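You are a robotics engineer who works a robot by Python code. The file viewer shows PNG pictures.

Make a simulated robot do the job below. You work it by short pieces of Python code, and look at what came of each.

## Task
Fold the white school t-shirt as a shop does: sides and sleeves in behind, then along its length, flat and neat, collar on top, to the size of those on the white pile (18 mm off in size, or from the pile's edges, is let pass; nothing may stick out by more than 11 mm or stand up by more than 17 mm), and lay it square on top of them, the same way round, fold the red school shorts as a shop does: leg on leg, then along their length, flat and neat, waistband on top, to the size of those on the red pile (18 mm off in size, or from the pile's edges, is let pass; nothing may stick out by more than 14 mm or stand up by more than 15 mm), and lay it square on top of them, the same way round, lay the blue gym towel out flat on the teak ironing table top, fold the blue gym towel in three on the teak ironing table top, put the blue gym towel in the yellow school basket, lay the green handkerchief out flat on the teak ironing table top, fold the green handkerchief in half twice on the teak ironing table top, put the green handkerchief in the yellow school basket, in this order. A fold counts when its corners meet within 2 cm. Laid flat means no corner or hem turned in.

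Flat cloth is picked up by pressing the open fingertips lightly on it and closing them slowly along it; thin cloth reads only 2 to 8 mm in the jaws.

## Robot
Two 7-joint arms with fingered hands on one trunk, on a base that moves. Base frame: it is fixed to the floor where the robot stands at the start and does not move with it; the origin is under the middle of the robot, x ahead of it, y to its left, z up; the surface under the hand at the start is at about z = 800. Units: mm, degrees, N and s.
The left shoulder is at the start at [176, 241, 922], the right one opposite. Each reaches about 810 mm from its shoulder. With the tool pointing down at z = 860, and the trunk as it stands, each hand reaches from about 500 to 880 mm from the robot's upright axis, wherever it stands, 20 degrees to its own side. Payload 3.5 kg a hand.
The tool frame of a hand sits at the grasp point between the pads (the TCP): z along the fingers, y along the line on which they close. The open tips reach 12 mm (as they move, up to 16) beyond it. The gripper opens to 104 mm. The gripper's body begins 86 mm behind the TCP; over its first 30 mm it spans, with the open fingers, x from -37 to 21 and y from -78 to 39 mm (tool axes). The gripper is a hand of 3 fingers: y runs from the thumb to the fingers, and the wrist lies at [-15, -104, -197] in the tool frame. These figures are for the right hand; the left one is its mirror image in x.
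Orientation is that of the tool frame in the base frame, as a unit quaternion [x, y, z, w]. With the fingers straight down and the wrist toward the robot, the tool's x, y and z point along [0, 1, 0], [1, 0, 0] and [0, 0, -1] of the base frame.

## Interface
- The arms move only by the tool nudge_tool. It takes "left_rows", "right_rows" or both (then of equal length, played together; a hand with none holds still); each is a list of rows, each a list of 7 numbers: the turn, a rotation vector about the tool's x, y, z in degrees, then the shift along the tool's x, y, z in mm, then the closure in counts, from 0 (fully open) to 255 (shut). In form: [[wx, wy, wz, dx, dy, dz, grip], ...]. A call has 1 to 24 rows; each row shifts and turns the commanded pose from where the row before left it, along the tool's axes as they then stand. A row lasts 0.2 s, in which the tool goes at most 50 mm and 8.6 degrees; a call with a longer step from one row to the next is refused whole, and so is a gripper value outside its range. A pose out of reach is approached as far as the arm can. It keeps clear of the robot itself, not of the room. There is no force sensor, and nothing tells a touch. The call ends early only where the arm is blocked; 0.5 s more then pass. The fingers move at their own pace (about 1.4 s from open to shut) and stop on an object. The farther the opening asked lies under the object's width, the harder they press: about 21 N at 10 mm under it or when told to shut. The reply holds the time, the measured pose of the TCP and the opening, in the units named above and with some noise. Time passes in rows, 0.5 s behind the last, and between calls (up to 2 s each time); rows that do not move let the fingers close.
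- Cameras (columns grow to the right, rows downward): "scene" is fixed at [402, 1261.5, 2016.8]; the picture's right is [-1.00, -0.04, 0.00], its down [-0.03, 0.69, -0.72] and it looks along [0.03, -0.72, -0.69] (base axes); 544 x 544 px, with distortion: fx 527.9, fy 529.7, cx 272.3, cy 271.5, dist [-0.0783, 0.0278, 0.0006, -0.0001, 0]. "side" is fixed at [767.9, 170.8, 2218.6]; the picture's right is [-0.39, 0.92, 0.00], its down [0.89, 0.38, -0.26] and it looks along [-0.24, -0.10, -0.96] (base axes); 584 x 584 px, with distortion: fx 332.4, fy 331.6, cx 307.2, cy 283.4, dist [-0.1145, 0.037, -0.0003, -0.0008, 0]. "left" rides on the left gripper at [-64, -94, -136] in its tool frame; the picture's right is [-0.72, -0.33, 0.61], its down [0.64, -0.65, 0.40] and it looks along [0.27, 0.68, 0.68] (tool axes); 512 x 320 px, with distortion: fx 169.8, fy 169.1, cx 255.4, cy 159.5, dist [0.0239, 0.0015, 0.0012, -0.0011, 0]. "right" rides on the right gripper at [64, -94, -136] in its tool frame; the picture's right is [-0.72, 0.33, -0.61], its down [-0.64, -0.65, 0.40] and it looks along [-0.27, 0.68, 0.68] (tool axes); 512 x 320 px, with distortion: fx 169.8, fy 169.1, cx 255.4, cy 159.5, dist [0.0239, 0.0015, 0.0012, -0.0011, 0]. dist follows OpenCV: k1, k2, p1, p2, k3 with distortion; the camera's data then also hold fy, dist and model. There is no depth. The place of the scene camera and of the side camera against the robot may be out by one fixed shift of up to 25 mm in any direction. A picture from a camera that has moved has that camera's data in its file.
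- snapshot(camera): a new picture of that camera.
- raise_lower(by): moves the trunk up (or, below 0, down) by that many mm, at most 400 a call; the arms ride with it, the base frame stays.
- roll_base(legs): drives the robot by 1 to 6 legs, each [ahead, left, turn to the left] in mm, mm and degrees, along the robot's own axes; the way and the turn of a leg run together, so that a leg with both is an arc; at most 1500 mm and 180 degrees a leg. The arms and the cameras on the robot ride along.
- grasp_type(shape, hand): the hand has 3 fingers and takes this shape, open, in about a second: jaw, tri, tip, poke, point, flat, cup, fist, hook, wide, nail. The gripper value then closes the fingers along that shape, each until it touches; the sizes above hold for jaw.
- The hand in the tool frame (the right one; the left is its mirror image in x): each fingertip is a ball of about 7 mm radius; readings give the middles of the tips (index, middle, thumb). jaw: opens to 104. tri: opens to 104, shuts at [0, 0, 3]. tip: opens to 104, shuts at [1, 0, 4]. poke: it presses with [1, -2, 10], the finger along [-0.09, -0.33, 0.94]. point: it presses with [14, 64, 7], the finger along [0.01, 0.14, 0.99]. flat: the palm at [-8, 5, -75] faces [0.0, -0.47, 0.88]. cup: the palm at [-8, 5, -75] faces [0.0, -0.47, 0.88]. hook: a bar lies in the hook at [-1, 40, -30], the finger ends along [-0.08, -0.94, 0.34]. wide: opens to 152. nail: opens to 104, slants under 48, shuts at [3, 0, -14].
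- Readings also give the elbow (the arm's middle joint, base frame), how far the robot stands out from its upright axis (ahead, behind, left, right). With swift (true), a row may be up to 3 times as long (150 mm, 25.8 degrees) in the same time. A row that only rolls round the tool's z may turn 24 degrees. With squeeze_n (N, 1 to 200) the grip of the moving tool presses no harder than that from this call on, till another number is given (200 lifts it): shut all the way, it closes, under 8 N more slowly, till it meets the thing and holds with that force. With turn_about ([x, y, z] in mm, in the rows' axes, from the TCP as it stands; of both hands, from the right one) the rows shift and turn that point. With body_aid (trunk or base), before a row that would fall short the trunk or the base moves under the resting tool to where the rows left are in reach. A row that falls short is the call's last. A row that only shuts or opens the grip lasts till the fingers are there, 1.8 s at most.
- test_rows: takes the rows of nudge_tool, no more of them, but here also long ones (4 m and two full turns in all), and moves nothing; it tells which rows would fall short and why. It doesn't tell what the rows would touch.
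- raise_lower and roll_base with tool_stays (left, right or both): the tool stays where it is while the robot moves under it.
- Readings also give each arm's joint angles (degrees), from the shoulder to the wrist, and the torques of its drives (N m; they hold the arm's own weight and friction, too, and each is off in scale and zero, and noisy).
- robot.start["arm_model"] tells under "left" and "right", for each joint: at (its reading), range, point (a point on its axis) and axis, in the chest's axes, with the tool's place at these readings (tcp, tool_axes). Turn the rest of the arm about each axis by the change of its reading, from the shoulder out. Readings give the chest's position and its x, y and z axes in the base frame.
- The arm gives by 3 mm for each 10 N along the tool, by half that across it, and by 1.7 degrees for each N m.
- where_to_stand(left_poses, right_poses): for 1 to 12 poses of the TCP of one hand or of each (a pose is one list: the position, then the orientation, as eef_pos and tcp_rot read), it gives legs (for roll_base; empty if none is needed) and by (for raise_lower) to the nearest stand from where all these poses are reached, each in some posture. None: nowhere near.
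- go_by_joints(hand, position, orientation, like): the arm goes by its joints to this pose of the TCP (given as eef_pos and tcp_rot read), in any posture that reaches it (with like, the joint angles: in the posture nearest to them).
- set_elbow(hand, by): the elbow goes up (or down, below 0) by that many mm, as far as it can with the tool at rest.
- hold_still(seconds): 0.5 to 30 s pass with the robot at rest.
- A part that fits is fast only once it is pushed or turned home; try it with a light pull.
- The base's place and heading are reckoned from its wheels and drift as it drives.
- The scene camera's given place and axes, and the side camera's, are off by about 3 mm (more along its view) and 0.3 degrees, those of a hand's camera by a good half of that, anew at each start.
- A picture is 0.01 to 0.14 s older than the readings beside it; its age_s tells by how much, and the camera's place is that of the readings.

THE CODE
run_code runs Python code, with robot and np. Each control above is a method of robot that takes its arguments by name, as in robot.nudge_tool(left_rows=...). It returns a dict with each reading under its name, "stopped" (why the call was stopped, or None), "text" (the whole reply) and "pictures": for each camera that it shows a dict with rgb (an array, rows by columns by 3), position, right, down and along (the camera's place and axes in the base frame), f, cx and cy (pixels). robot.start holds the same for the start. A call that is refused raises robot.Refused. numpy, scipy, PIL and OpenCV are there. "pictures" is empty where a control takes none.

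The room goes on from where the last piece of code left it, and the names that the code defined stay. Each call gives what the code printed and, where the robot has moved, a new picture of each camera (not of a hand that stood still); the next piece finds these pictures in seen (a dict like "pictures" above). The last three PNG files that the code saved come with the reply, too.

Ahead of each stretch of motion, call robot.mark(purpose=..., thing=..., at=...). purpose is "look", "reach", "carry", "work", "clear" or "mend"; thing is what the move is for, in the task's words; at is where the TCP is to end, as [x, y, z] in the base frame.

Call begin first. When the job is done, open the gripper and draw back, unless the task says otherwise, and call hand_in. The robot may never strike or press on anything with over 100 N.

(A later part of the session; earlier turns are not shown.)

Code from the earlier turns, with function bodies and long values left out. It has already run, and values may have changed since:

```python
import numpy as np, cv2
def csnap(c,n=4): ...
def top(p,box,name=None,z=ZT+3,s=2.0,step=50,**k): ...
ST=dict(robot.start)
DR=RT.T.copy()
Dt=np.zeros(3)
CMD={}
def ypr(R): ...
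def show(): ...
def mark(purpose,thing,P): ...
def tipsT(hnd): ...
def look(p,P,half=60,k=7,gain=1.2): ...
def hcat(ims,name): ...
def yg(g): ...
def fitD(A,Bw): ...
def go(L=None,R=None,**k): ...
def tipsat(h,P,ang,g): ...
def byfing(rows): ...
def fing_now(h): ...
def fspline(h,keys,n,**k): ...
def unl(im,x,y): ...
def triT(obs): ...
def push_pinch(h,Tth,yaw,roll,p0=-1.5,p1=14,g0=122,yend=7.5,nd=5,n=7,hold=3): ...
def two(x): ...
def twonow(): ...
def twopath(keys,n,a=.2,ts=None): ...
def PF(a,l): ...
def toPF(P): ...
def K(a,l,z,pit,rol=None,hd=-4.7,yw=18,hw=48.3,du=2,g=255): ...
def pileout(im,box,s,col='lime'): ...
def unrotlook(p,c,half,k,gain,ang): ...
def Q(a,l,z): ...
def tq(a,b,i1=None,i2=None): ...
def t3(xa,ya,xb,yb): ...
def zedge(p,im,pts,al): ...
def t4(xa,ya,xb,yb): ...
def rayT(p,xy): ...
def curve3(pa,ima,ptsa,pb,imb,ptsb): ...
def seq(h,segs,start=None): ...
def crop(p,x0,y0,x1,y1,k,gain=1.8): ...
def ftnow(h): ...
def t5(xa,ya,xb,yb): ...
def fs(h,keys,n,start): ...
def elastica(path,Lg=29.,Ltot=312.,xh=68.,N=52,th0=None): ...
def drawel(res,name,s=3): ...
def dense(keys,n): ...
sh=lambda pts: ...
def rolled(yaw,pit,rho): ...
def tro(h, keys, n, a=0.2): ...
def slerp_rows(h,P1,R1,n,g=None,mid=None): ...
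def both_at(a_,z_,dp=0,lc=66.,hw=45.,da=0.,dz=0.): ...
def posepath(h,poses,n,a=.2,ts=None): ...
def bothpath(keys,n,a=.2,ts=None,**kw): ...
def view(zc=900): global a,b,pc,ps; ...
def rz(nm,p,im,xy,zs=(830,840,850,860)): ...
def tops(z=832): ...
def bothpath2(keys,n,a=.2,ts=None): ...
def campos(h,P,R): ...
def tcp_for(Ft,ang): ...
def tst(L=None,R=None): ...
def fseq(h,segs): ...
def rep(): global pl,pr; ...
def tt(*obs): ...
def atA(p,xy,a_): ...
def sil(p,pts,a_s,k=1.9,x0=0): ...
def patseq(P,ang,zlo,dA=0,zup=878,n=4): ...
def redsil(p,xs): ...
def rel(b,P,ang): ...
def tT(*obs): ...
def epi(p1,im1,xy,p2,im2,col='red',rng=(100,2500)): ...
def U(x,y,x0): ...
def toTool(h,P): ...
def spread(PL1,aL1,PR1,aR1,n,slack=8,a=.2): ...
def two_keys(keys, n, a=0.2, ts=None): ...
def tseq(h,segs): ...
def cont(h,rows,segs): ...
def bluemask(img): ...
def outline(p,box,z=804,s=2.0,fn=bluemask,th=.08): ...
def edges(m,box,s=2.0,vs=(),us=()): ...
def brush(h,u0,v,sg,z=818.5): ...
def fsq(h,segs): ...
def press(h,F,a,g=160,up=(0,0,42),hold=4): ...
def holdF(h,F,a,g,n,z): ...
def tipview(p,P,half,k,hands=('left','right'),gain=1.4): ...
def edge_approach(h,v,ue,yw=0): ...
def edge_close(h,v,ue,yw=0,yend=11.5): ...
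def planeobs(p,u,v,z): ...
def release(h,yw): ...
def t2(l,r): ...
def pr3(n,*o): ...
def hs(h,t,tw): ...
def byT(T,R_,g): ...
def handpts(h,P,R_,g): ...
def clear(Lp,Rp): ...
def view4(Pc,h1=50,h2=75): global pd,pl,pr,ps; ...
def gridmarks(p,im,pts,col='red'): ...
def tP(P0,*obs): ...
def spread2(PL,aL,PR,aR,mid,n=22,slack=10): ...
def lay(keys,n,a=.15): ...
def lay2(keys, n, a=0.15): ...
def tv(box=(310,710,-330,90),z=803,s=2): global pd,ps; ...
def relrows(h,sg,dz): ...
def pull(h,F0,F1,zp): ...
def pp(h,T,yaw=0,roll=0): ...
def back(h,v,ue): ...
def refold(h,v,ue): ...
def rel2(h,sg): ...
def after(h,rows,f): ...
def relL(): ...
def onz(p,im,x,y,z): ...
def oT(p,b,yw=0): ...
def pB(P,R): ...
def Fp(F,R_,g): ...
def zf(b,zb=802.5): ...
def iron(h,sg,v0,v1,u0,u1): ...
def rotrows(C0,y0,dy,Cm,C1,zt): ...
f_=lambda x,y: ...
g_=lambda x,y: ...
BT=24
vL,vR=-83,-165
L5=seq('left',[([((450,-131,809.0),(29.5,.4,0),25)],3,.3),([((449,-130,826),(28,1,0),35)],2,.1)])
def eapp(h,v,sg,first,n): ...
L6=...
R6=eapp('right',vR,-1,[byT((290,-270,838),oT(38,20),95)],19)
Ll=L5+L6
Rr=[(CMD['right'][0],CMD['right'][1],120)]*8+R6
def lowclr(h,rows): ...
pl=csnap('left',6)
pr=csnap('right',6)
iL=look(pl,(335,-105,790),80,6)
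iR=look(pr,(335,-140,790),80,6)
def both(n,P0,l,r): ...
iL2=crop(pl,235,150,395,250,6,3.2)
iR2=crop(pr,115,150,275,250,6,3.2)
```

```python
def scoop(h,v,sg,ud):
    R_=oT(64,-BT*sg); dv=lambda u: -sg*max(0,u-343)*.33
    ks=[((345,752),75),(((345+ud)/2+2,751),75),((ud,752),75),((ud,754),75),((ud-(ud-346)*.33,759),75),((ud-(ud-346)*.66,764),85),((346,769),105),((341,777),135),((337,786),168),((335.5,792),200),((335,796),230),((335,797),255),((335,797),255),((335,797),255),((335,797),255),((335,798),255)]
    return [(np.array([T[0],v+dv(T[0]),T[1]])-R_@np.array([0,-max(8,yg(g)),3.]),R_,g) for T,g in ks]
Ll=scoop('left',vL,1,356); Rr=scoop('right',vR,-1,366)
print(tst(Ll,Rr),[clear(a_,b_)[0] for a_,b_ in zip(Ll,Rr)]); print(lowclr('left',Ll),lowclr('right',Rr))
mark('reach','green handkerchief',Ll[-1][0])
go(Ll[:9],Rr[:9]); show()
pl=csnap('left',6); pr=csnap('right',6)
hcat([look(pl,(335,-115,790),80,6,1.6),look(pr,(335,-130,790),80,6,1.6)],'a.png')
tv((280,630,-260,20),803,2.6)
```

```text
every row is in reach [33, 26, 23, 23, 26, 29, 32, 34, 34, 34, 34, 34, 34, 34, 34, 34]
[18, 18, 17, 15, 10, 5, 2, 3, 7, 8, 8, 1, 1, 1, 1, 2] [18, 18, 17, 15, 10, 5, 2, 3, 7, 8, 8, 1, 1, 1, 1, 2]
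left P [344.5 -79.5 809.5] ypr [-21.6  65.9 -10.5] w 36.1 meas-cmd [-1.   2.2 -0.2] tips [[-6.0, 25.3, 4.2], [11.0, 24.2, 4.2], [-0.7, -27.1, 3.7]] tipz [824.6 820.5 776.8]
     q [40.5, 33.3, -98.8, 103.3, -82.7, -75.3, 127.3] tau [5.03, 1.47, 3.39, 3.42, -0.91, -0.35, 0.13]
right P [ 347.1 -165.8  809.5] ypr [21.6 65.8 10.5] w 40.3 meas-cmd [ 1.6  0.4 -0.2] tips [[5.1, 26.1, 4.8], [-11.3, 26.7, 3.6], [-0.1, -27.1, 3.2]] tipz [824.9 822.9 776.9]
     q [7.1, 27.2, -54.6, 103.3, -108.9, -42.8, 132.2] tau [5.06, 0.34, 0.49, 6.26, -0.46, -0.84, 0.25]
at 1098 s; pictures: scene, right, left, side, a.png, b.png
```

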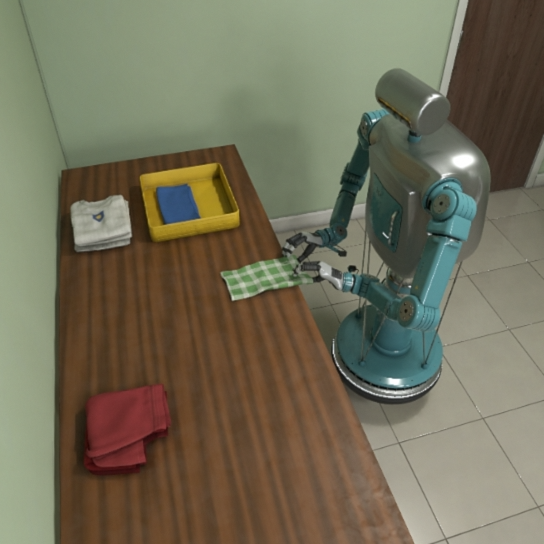

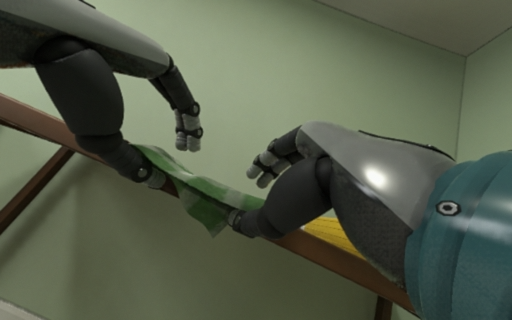

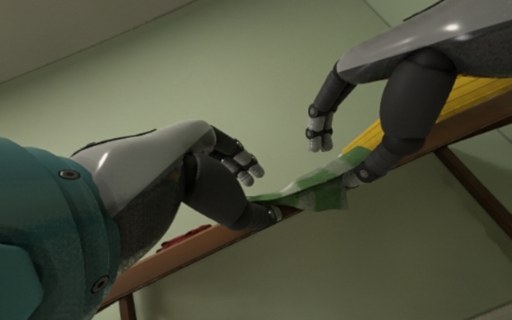

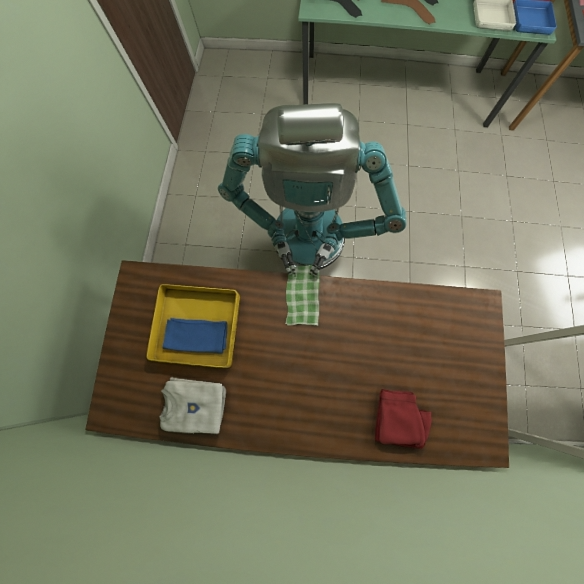

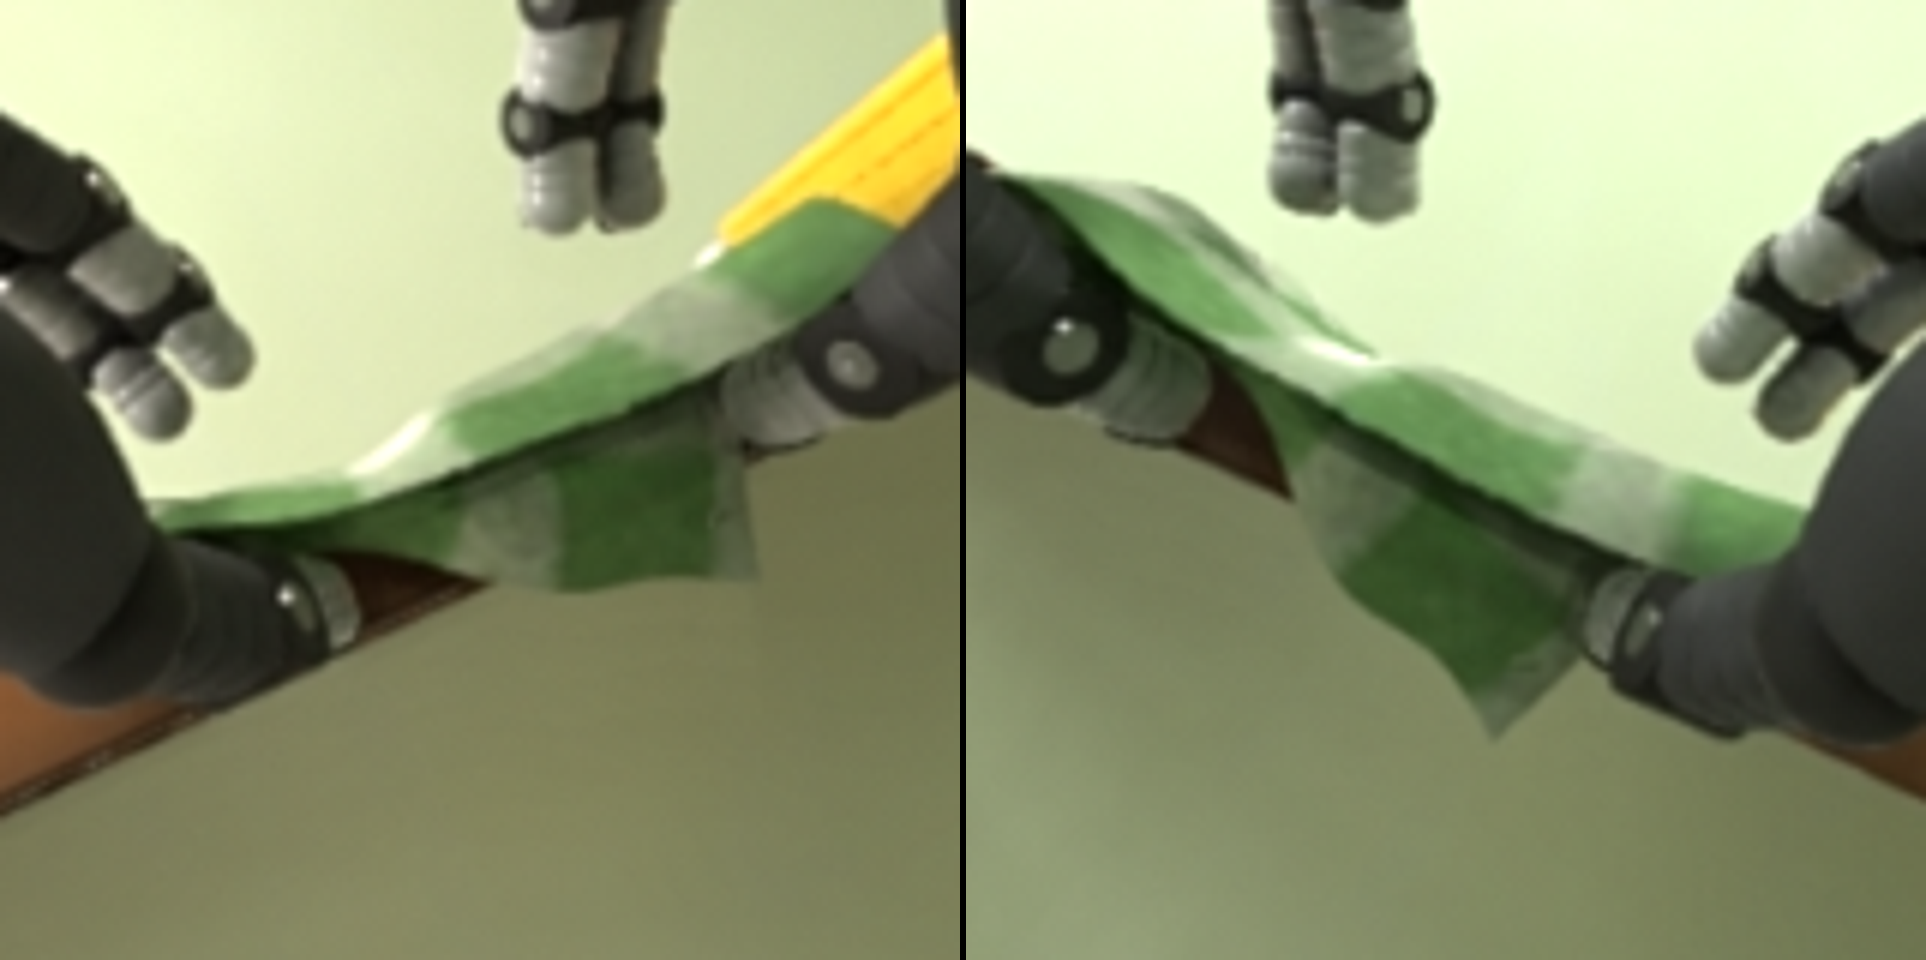

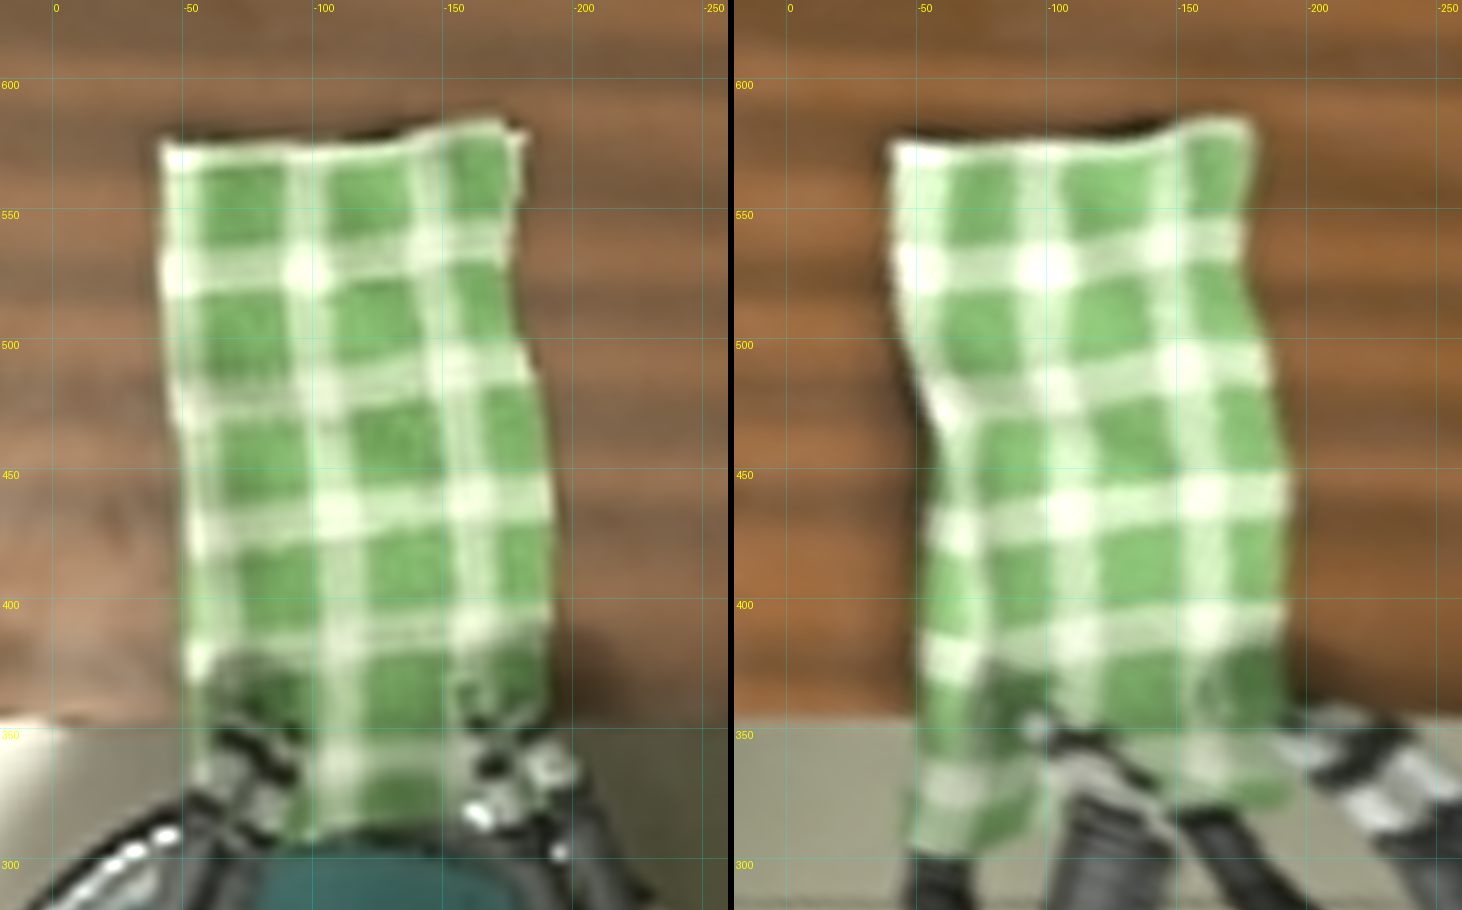

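```python
iL=look(pl,(335,-115,790),80,6,1.6); iR=look(pr,(335,-130,790),80,6,1.6)
both('BL corner',(345,-160,765),(760,582),(1497,742))
both('BL hem high',(345,-160,785),(742,452),(1582,655))
both('bottom S5 right edge at end',(345,-130,770),(560,590),(1342,585))
both('top end S1 right',(325,-165,785),(790,325),(1655,568))
both('top end S1 left',(325,-150,785),(688,378),(1550,532))
both('top end S2 left',(325,-100,785),(362,500),(1268,345))
print(np.round(tipsT('right'),1)); print(np.round(tipsT('left'),1))
hcat([crop(pl,270,130,390,230,8,2.4),crop(pr,150,150,270,250,8,2.4)],'a.png')
```

```text
BL corner (array([ 359. , -152.9,  756.8]), np.float64(0.6))
BL hem high (array([ 353.2, -159.5,  775.9]), np.float64(1.5))
bottom S5 right edge at end (array([ 346.8, -120.1,  769.9]), np.float64(0.7))
top end S1 right (array([ 325.4, -164.3,  792. ]), np.float64(0.2))
top end S1 left (array([ 327.3, -147.9,  790.8]), np.float64(0.7))
top end S2 left (array([329.5, -96.6, 796.4]), np.float64(1.1))
[[ 360.8 -159.3  831.9]
 [ 366.  -174.8  829.9]
 [ 337.8 -164.5  783.9]]
[[356.9 -86.6 831.6]
 [362.6 -71.1 827.5]
 [335.3 -81.8 783.8]]
at 1098 s; pictures: a.png
```

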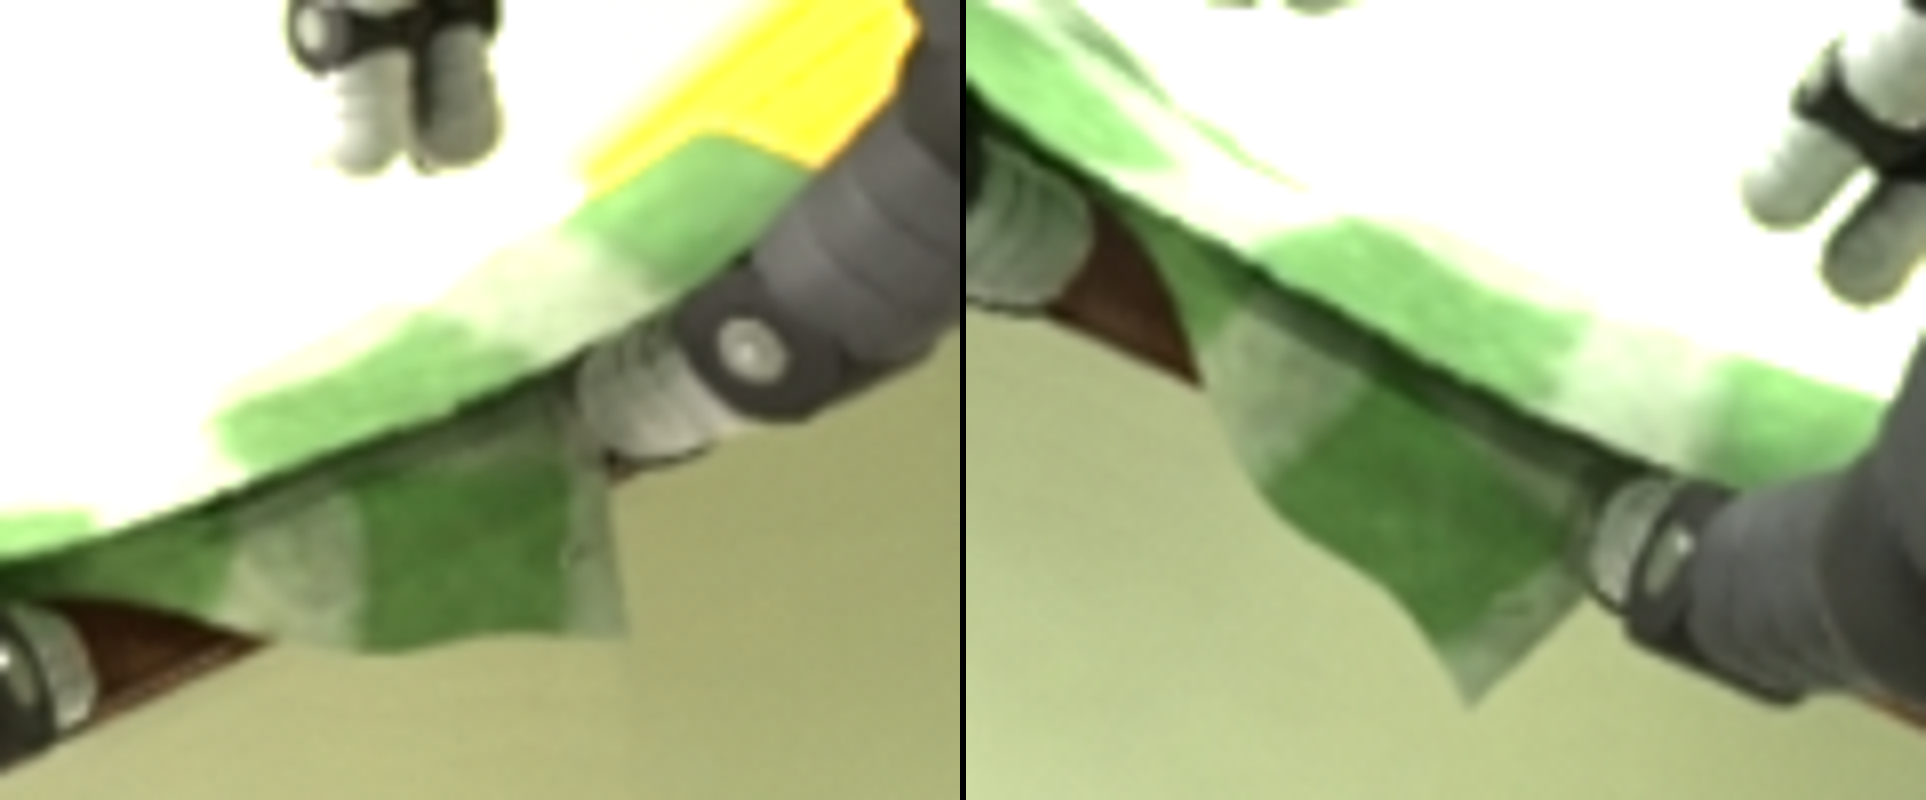

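```python
iL=crop(pl,270,130,390,230,8,2.4); iR=crop(pr,150,150,270,250,8,2.4)
both('UR',(350,-160,780),(565,465),(1553,528))
both('LR',(350,-150,760),(560,632),(1443,645))
both('UL',(350,-125,785),(355,485),(1378,390))
both('LL',(350,-120,765),(365,652),(1268,490))
both('corner',(350,-155,760),(628,635),(1472,710))
ps=csnap('scene',16); pd=csnap('side',16)
box=(290,470,-210,-30)
hcat([top(pd,box,None,z=803,s=5,gain=1.3,step=10),top(ps,box,None,z=803,s=5,gain=1.3,step=10)],'b.png')
```

```text
UR (array([ 345.9, -152.6,  780. ]), np.float64(0.1))
LR (array([ 358.9, -145.8,  761.4]), np.float64(0.1))
UL (array([ 338.9, -127. ,  787.1]), np.float64(1.0))
LL (array([ 345.4, -120. ,  770.4]), np.float64(0.0))
corner (array([ 358.1, -152.7,  757.1]), np.float64(1.0))
at 1098 s; pictures: b.png
```

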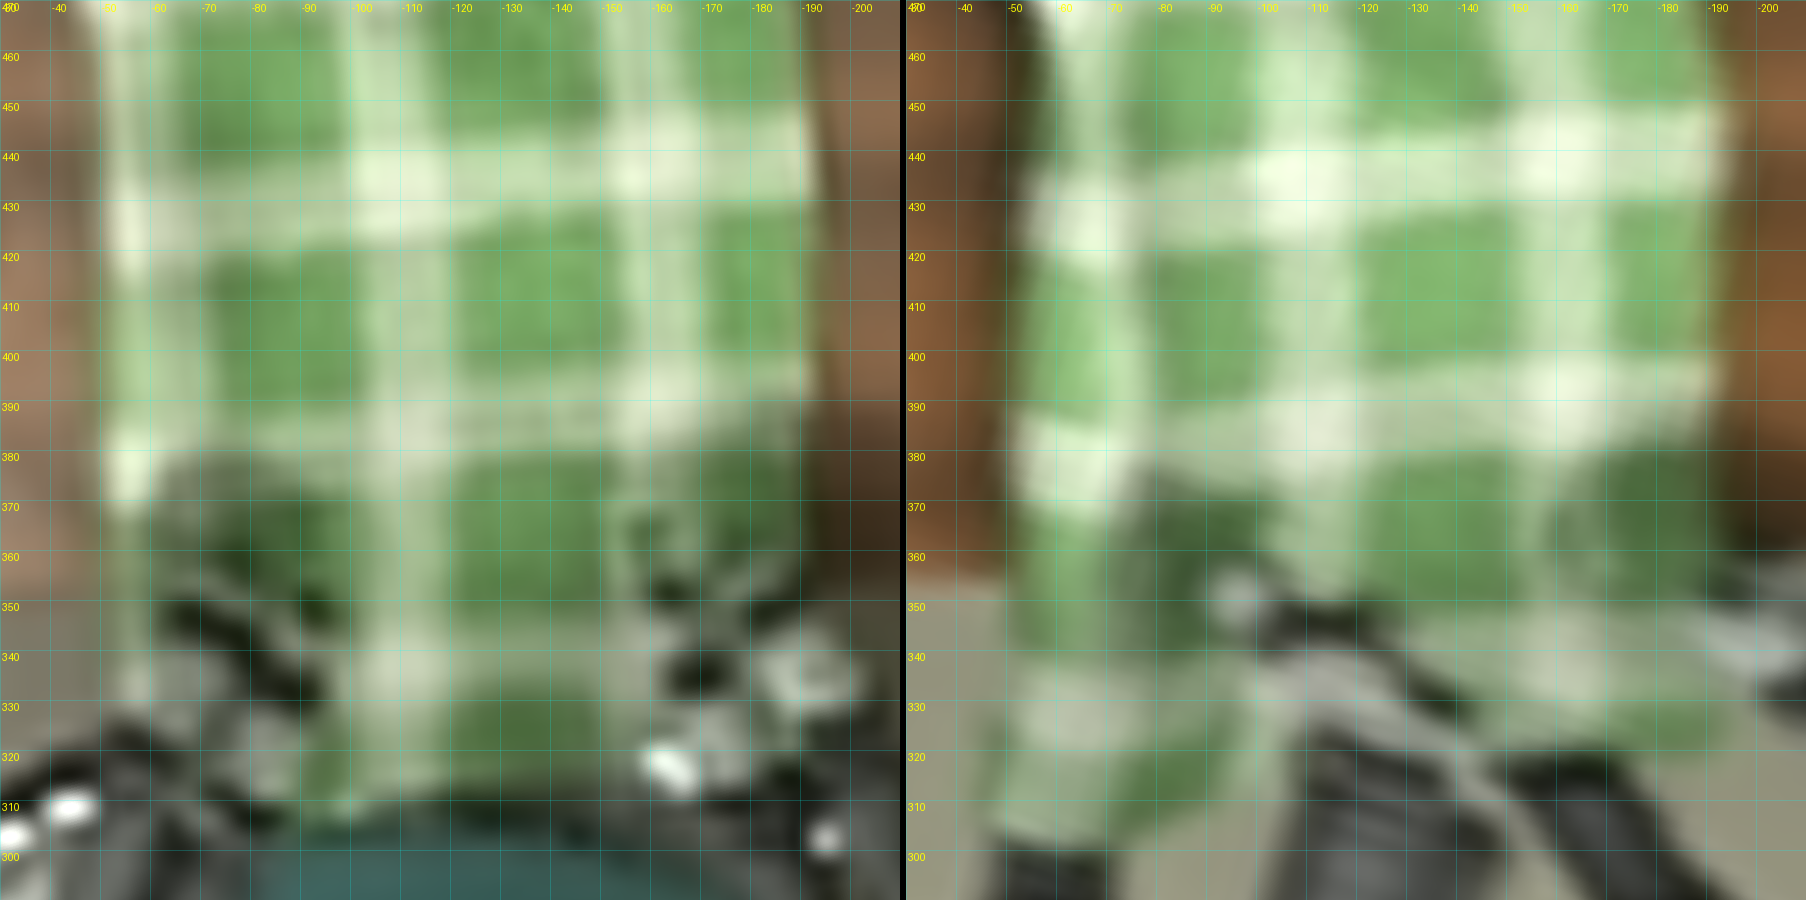

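```python
def tk(T,p,b,g): R_=oT(p,b); return (np.array(T,float)-R_@np.array([0,-max(8,yg(g)),3.]),R_,g)
Ll=[tk(T,64,-24,g) for T,g in(((336,-84,790),195),((335,-85,794),222),((335,-85,796),250),((335,-85,797),255),((335,-85,797),255),((335,-85,797),255),((335,-85,798),255),((335,-85,798),255))]
Rr=[tk(T,64,b,g) for T,b,g in(((334,-165,779),24,140),((331,-165,771),24.5,110),((330,-164,761),25,85),((331,-162,752),26,65),((335,-159,745),27,60),((341,-156,743),27,60),((345,-154,743),27,60),((346,-153.5,743),27,60))]
print(tst(Ll,Rr),[clear(a_,b_)[0] for a_,b_ in zip(Ll,Rr)]); print(lowclr('left',Ll),lowclr('right',Rr))
mark('mend','green handkerchief',Rr[-1][0])
go(Ll,Rr); show()
pl=csnap('left',6); pr=csnap('right',6)
iL=look(pl,(340,-130,780),70,7,2.0); iR=look(pr,(340,-135,780),70,7,2.0); hcat([iL,iR],'a.png')
```

```text
every row is in reach [33, 34, 35, 36, 38, 37, 37, 36]
[8, 8, 1, 1, 1, 1, 2, 2] [10, 14, 19, 24, 19, 17, 17, 17]
left P [335.5 -82.5 806.2] ypr [-21.5  66.  -10.4] w 0.2 meas-cmd [-0.5  1.3 -0.2] tips [[-5.6, 4.1, 5.1], [10.8, 6.5, 5.4], [1.7, -10.2, 4.9]] tipz [801.9 800.9 787.8]
     q [39.3, 32.7, -99.2, 103.0, -83.9, -76.2, 126.9] tau [4.73, 1.77, 3.11, 3.69, -0.39, -0.19, 0.09]
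right P [ 365.4 -156.6  786.4] ypr [24.5 66.4 11.6] w 80.0 meas-cmd [ 1.  -1.7 -0.5] tips [[5.9, 47.5, 4.3], [-10.9, 46.6, 4.2], [0.3, -48.7, 3.4]] tipz [821.5 817.4 734.4]
     q [13.0, 25.5, -58.1, 94.0, -112.6, -44.1, 141.9] tau [6.01, 0.03, 0.9, 6.68, -0.36, -0.83, 0.11]
(picture shrunk)
at 1101 s; pictures: scene, right, left, side, a.png
```

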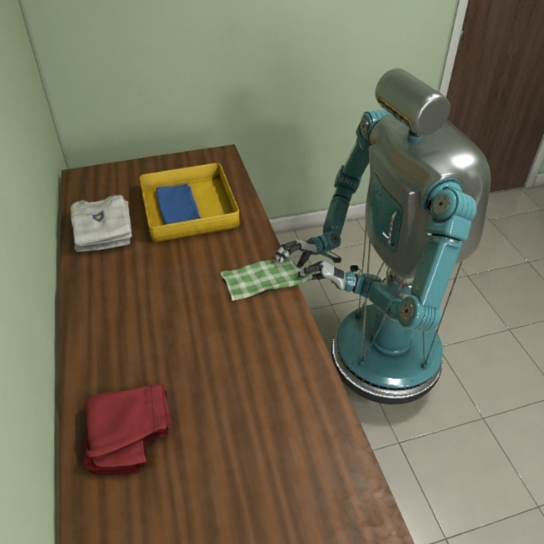

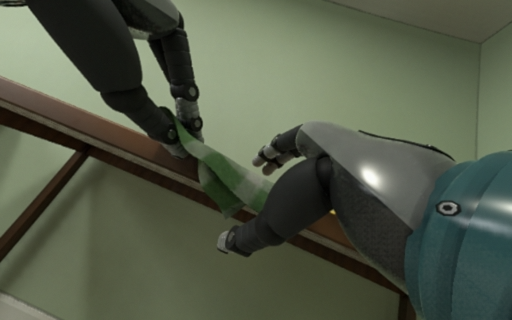

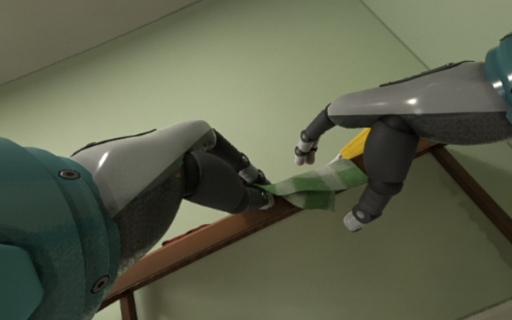

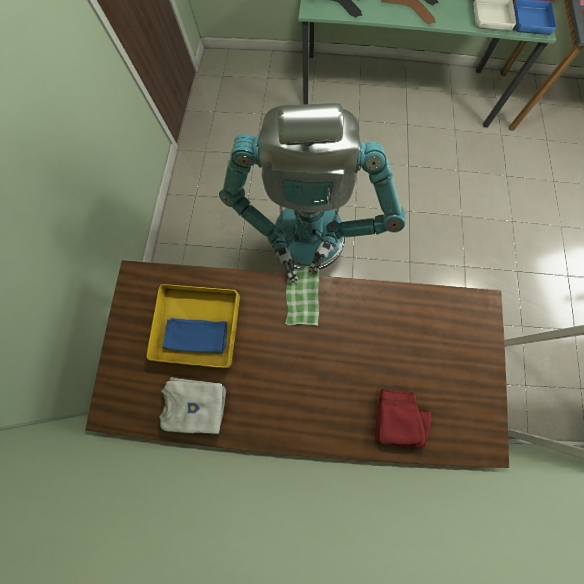

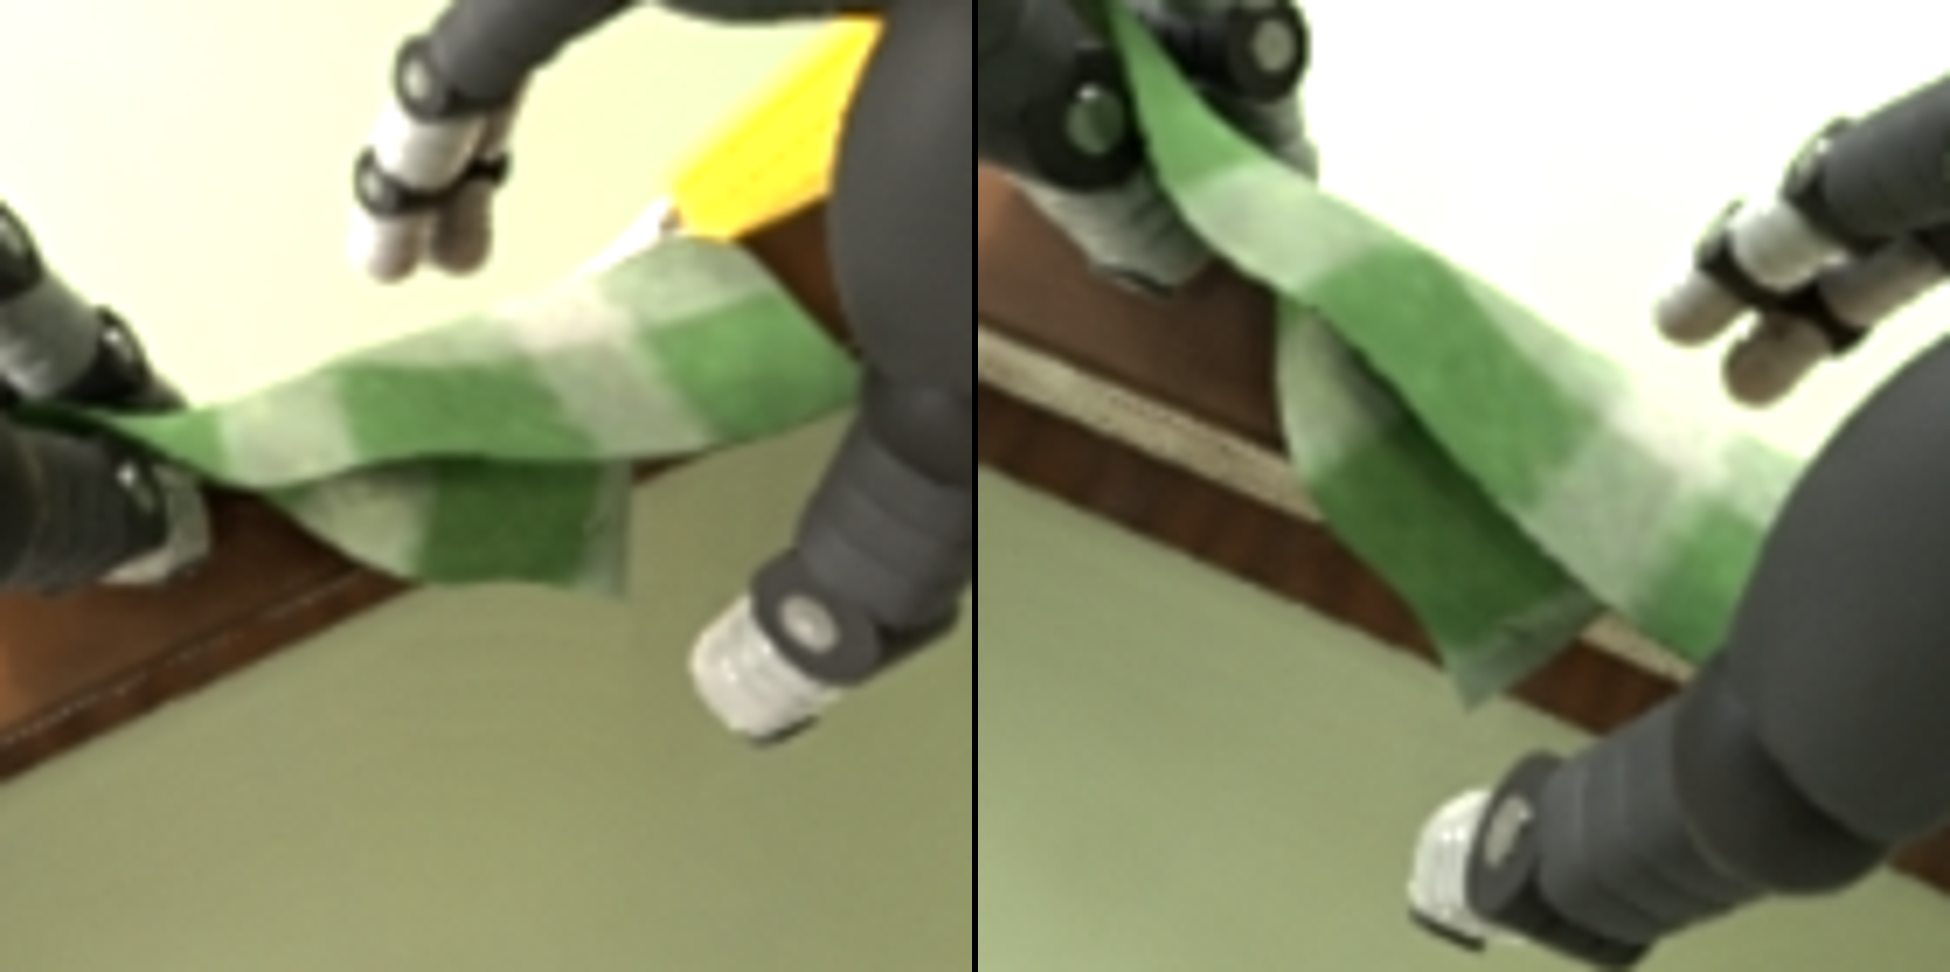

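```python
sc=1966/1950
def b2(n,P0,l,r):
    X=tP(P0,(pl,iL,l[0]*sc,l[1]*sc),(pr,iR,r[0]*sc-986,r[1]*sc)); print(n,X); return X[0]
a1=b2('top S2 L',(320,-95,795),(232,478),(1185,212)); a2=b2('top S2 R',(320,-110,790),(355,462),(1315,300))
a3=b2('top S1 L',(330,-145,780),(598,460),(1530,535)); a4=b2('top S1 R',(330,-160,780),(712,447),(1640,625))
c1=b2('bot S5 R',(340,-120,770),(415,578),(1310,487)); c2=b2('bot corner',(355,-150,760),(628,598),(1470,708))
print(np.linalg.norm(a2-a1),np.linalg.norm(a3-a2),np.linalg.norm(a4-a3),np.linalg.norm(c2-c1)); print(np.round(tipsT('left'),1))
pl=csnap('left',16); pr=csnap('right',16)
hcat([crop(pl,240,165,320,225,12,2.6),crop(pr,155,110,235,190,12,2.6)],'a.png')
```

```text
top S2 L (array([316.9, -95.4, 795. ]), np.float64(0.9))
top S2 R (array([ 321.9, -111.6,  791.6]), np.float64(0.4))
top S1 L (array([ 336.2, -144.4,  778.1]), np.float64(0.0))
top S1 R (array([ 340.2, -161. ,  773.5]), np.float64(0.4))
bot S5 R (array([ 344.8, -114.9,  773.4]), np.float64(0.3))
bot corner (array([ 358.8, -144.6,  756.4]), np.float64(0.9))
17.291616465790568 38.2436922903634 17.683890974556476 36.974180180228466
[[339.5 -89.7 808.9]
 [346.7 -74.8 807.9]
 [335.7 -83.  794.8]]
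at 1101 s; pictures: a.png
```

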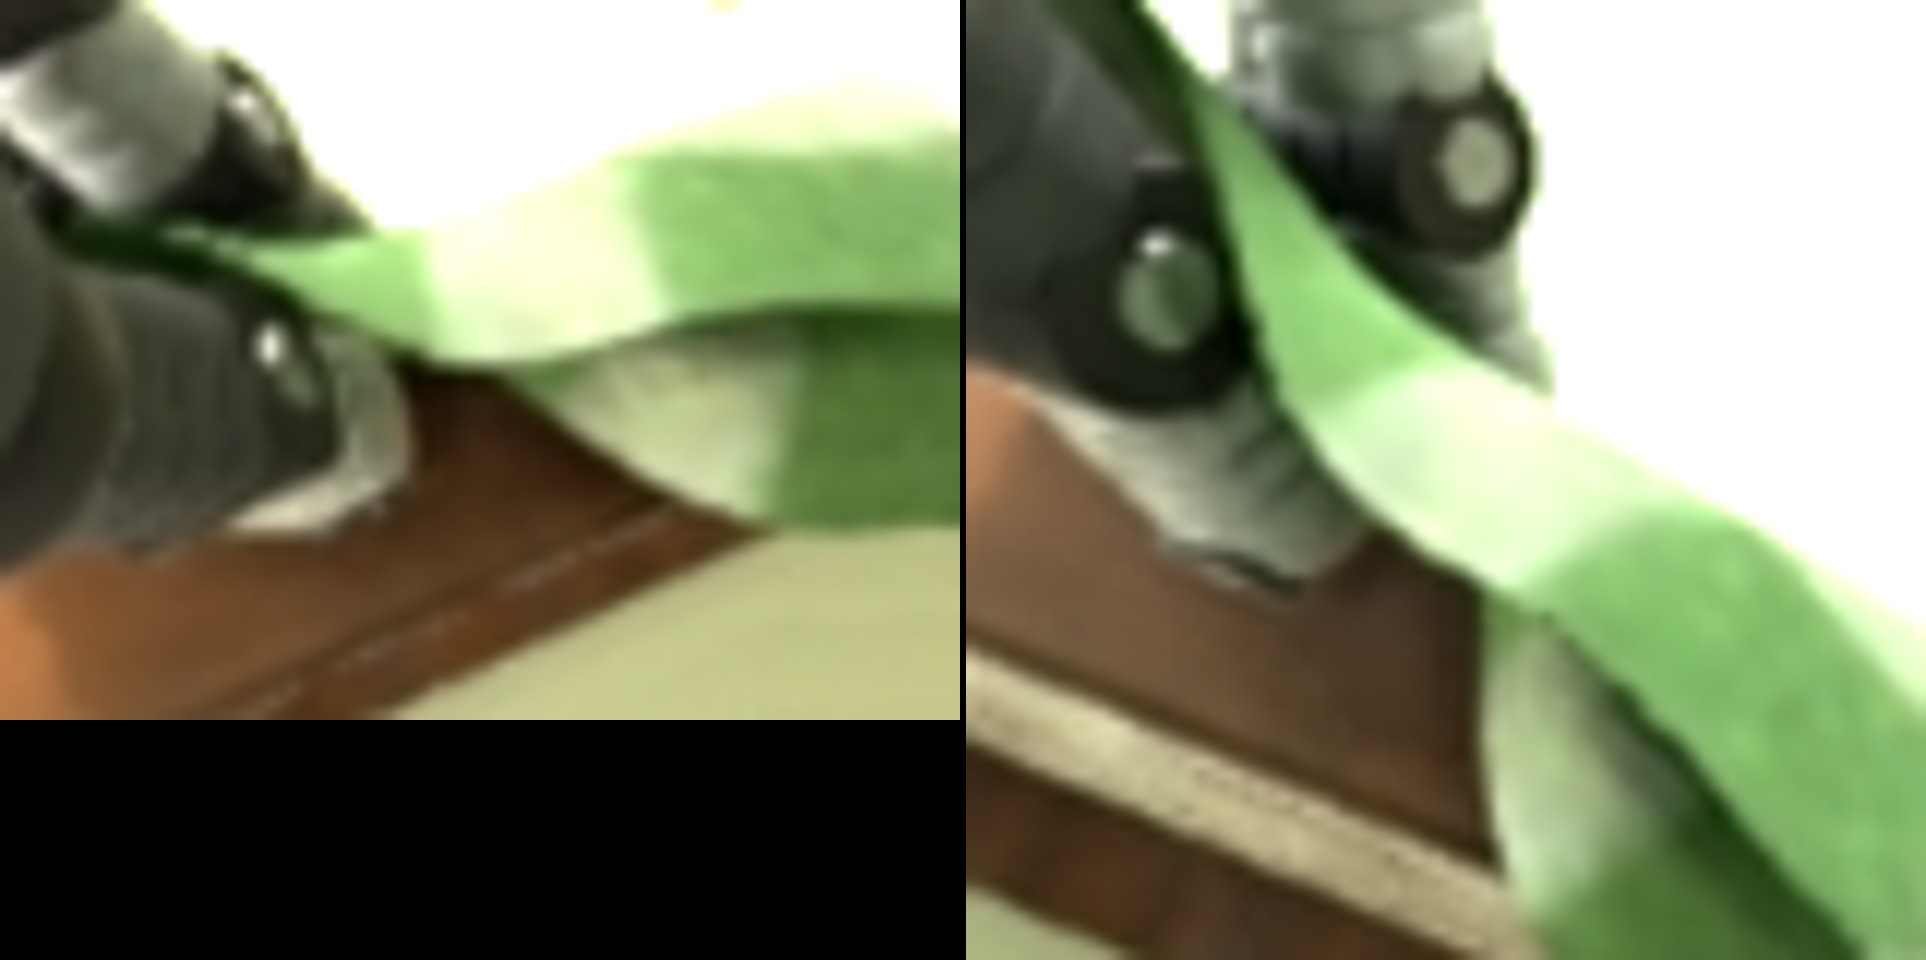

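```python
Rr=[tk(T,64,27,g) for T,g in(((355,-146,744),60),((367,-138,744),60),((374,-134,745),60),((373,-134,749),60),((368,-135,755),60),((360,-138,761),70),((352,-142,766),85),((345,-146,771),105),((340,-150,779),135),((337,-153,787),168))]
Lp=(CMD['left'][0],CMD['left'][1],255)
print(tst(None,Rr),[clear(Lp,b_)[0] for b_ in Rr]); print(lowclr('right',Rr))
mark('reach','green handkerchief',Rr[-1][0])
go(None,Rr); show()
pl=csnap('left',6); pr=csnap('right',6)
iL=look(pl,(335,-130,790),68,7,2.0); iR=look(pr,(335,-135,790),68,7,2.0); hcat([iL,iR],'a.png')
```

```text
every row is in reach [33, 34, 35, 34, 30, 27, 25, 25, 27, 29]
[18, 18, 19, 17, 14, 8, 3, 1, 4, 7]
left P [335.5 -82.5 806.1] ypr [-21.8  66.  -10.5] w 0.2 meas-cmd [-0.5  1.3 -0.3] tips [[-6.9, 2.5, 4.1], [10.8, 6.5, 5.4], [-0.2, -10.0, 3.3]] tipz [801.  800.8 788.8]
     q [39.3, 32.7, -99.2, 102.9, -83.9, -76.2, 127.0] tau [4.23, 1.45, 2.63, 3.56, -0.39, -0.22, 0.06]
right P [ 345.9 -154.9  810.2] ypr [24.5 66.4 11.7] w 36.7 meas-cmd [ 0.3 -0.5 -0.4] tips [[5.7, 24.9, 3.8], [-10.7, 26.4, 4.3], [0.2, -26.8, 2.6]] tipz [825.2 823.  778.2]
     q [8.3, 27.0, -55.3, 102.5, -110.5, -41.3, 135.6] tau [5.66, 0.05, 0.57, 6.24, -0.45, -0.88, 0.25]
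at 1103 s; pictures: scene, right, side, a.png
```

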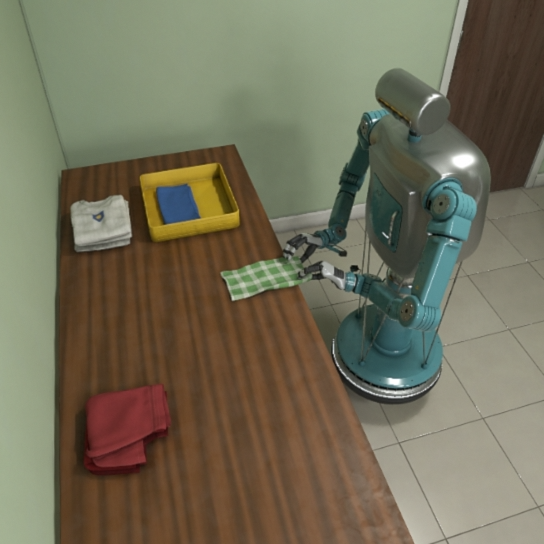

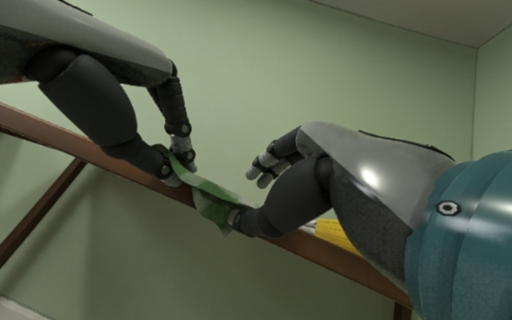

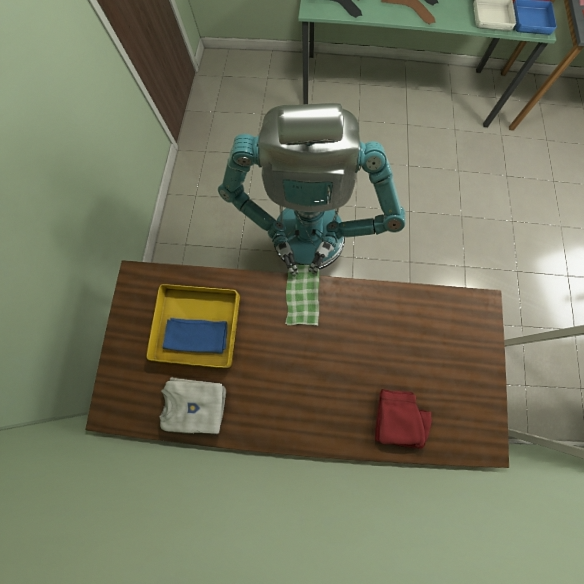

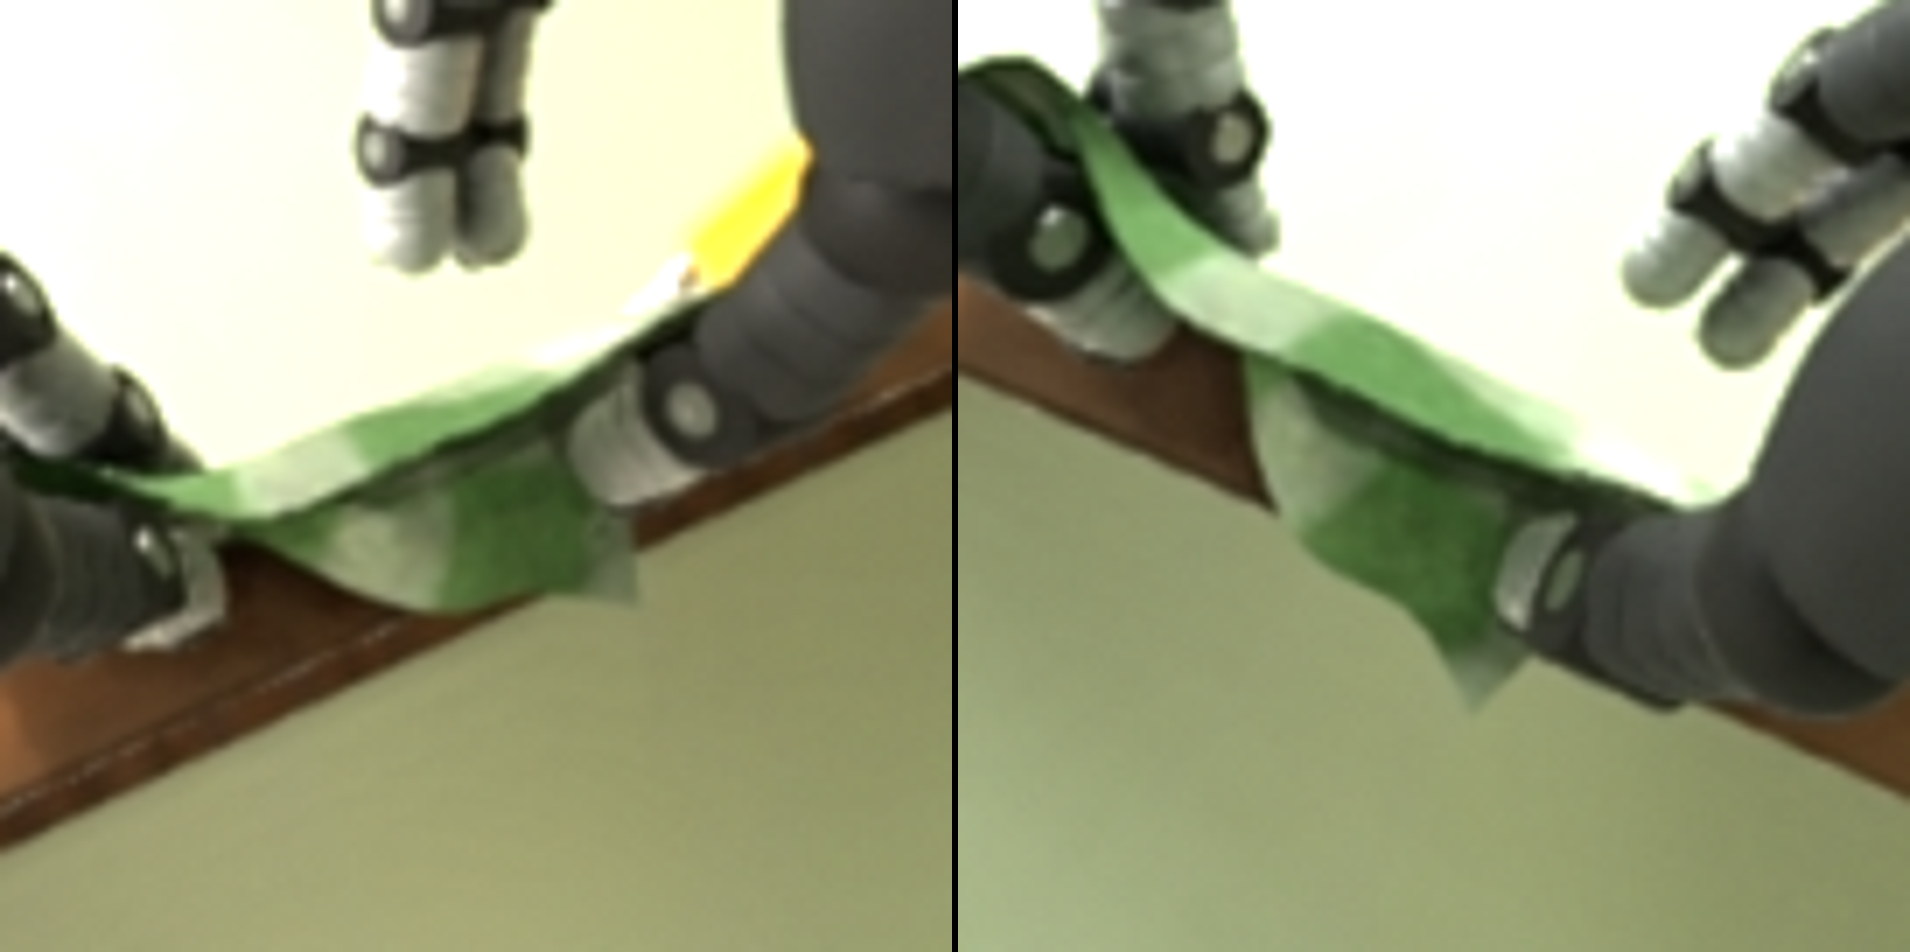

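```python
for bR,bL,vi in ((38,27,-105),(42,27,-103),(42,30,-103)):
    keys=[tk((331,-153,772),64,29,120),tk((328,-146,755),64,33,70),tk((335,-124,751),64,bR-2,65),tk((349,vi,756),64,bR,65),tk((346,vi,770),64,bR,90),tk((342,vi-1,781),64,bR,115),tk((339,vi-9,788),64,bR-2,135),tk((338,-132,791),64,32,155),tk((337,-153,792),64,27,170)]
    Rr=posepath('right',keys,24,a=.1)
    PL=CMD['left'][0]
    Ll=[(PL,oT(64,-(24+(bL-24)*min(1,i/6,(24-i)/5))),255) for i in range(1,25)]
    print(bR,bL,tst(Ll,Rr),[clear(a_,b_)[0] for a_,b_ in zip(Ll,Rr)]); print(lowclr('right',Rr)); print(min((clear(a_,b_) for a_,b_ in zip(Ll,Rr))))
```

```text
38 27 every row is in reach [31, 34, 39, 43, 45, 44, 40, 36, 34, 30, 28, 27, 25, 17, 11, 11, 16, 22, 28, 30, 31, 31, 30, 29]
[8, 11, 15, 20, 24, 24, 23, 23, 22, 20, 16, 13, 7, 0, 2, 4, 5, 5, 5, 6, 6, 6, 6, 7]
(11, np.int64(6), np.int64(6))
42 27 every row is in reach [31, 35, 40, 43, 45, 42, 38, 36, 34, 34, 33, 30, 18, 10, 10, 15, 18, 22, 25, 29, 29, 30, 30, 29]
[8, 11, 17, 23, 24, 24, 23, 22, 22, 19, 15, 12, 1, 1, 4, 5, 5, 5, 5, 6, 6, 6, 6, 7]
(10, np.int64(6), np.int64(6))
42 30 every row is in reach [32, 38, 44, 48, 45, 42, 39, 36, 34, 35, 33, 30, 18, 10, 10, 15, 18, 22, 25, 29, 33, 33, 32, 29]
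[8, 11, 17, 23, 24, 24, 23, 22, 22, 19, 15, 12, 1, 1, 4, 5, 5, 5, 5, 6, 6, 6, 6, 7]
(10, np.int64(6), np.int64(6))
at 1103 s; pictures: scene, side
```

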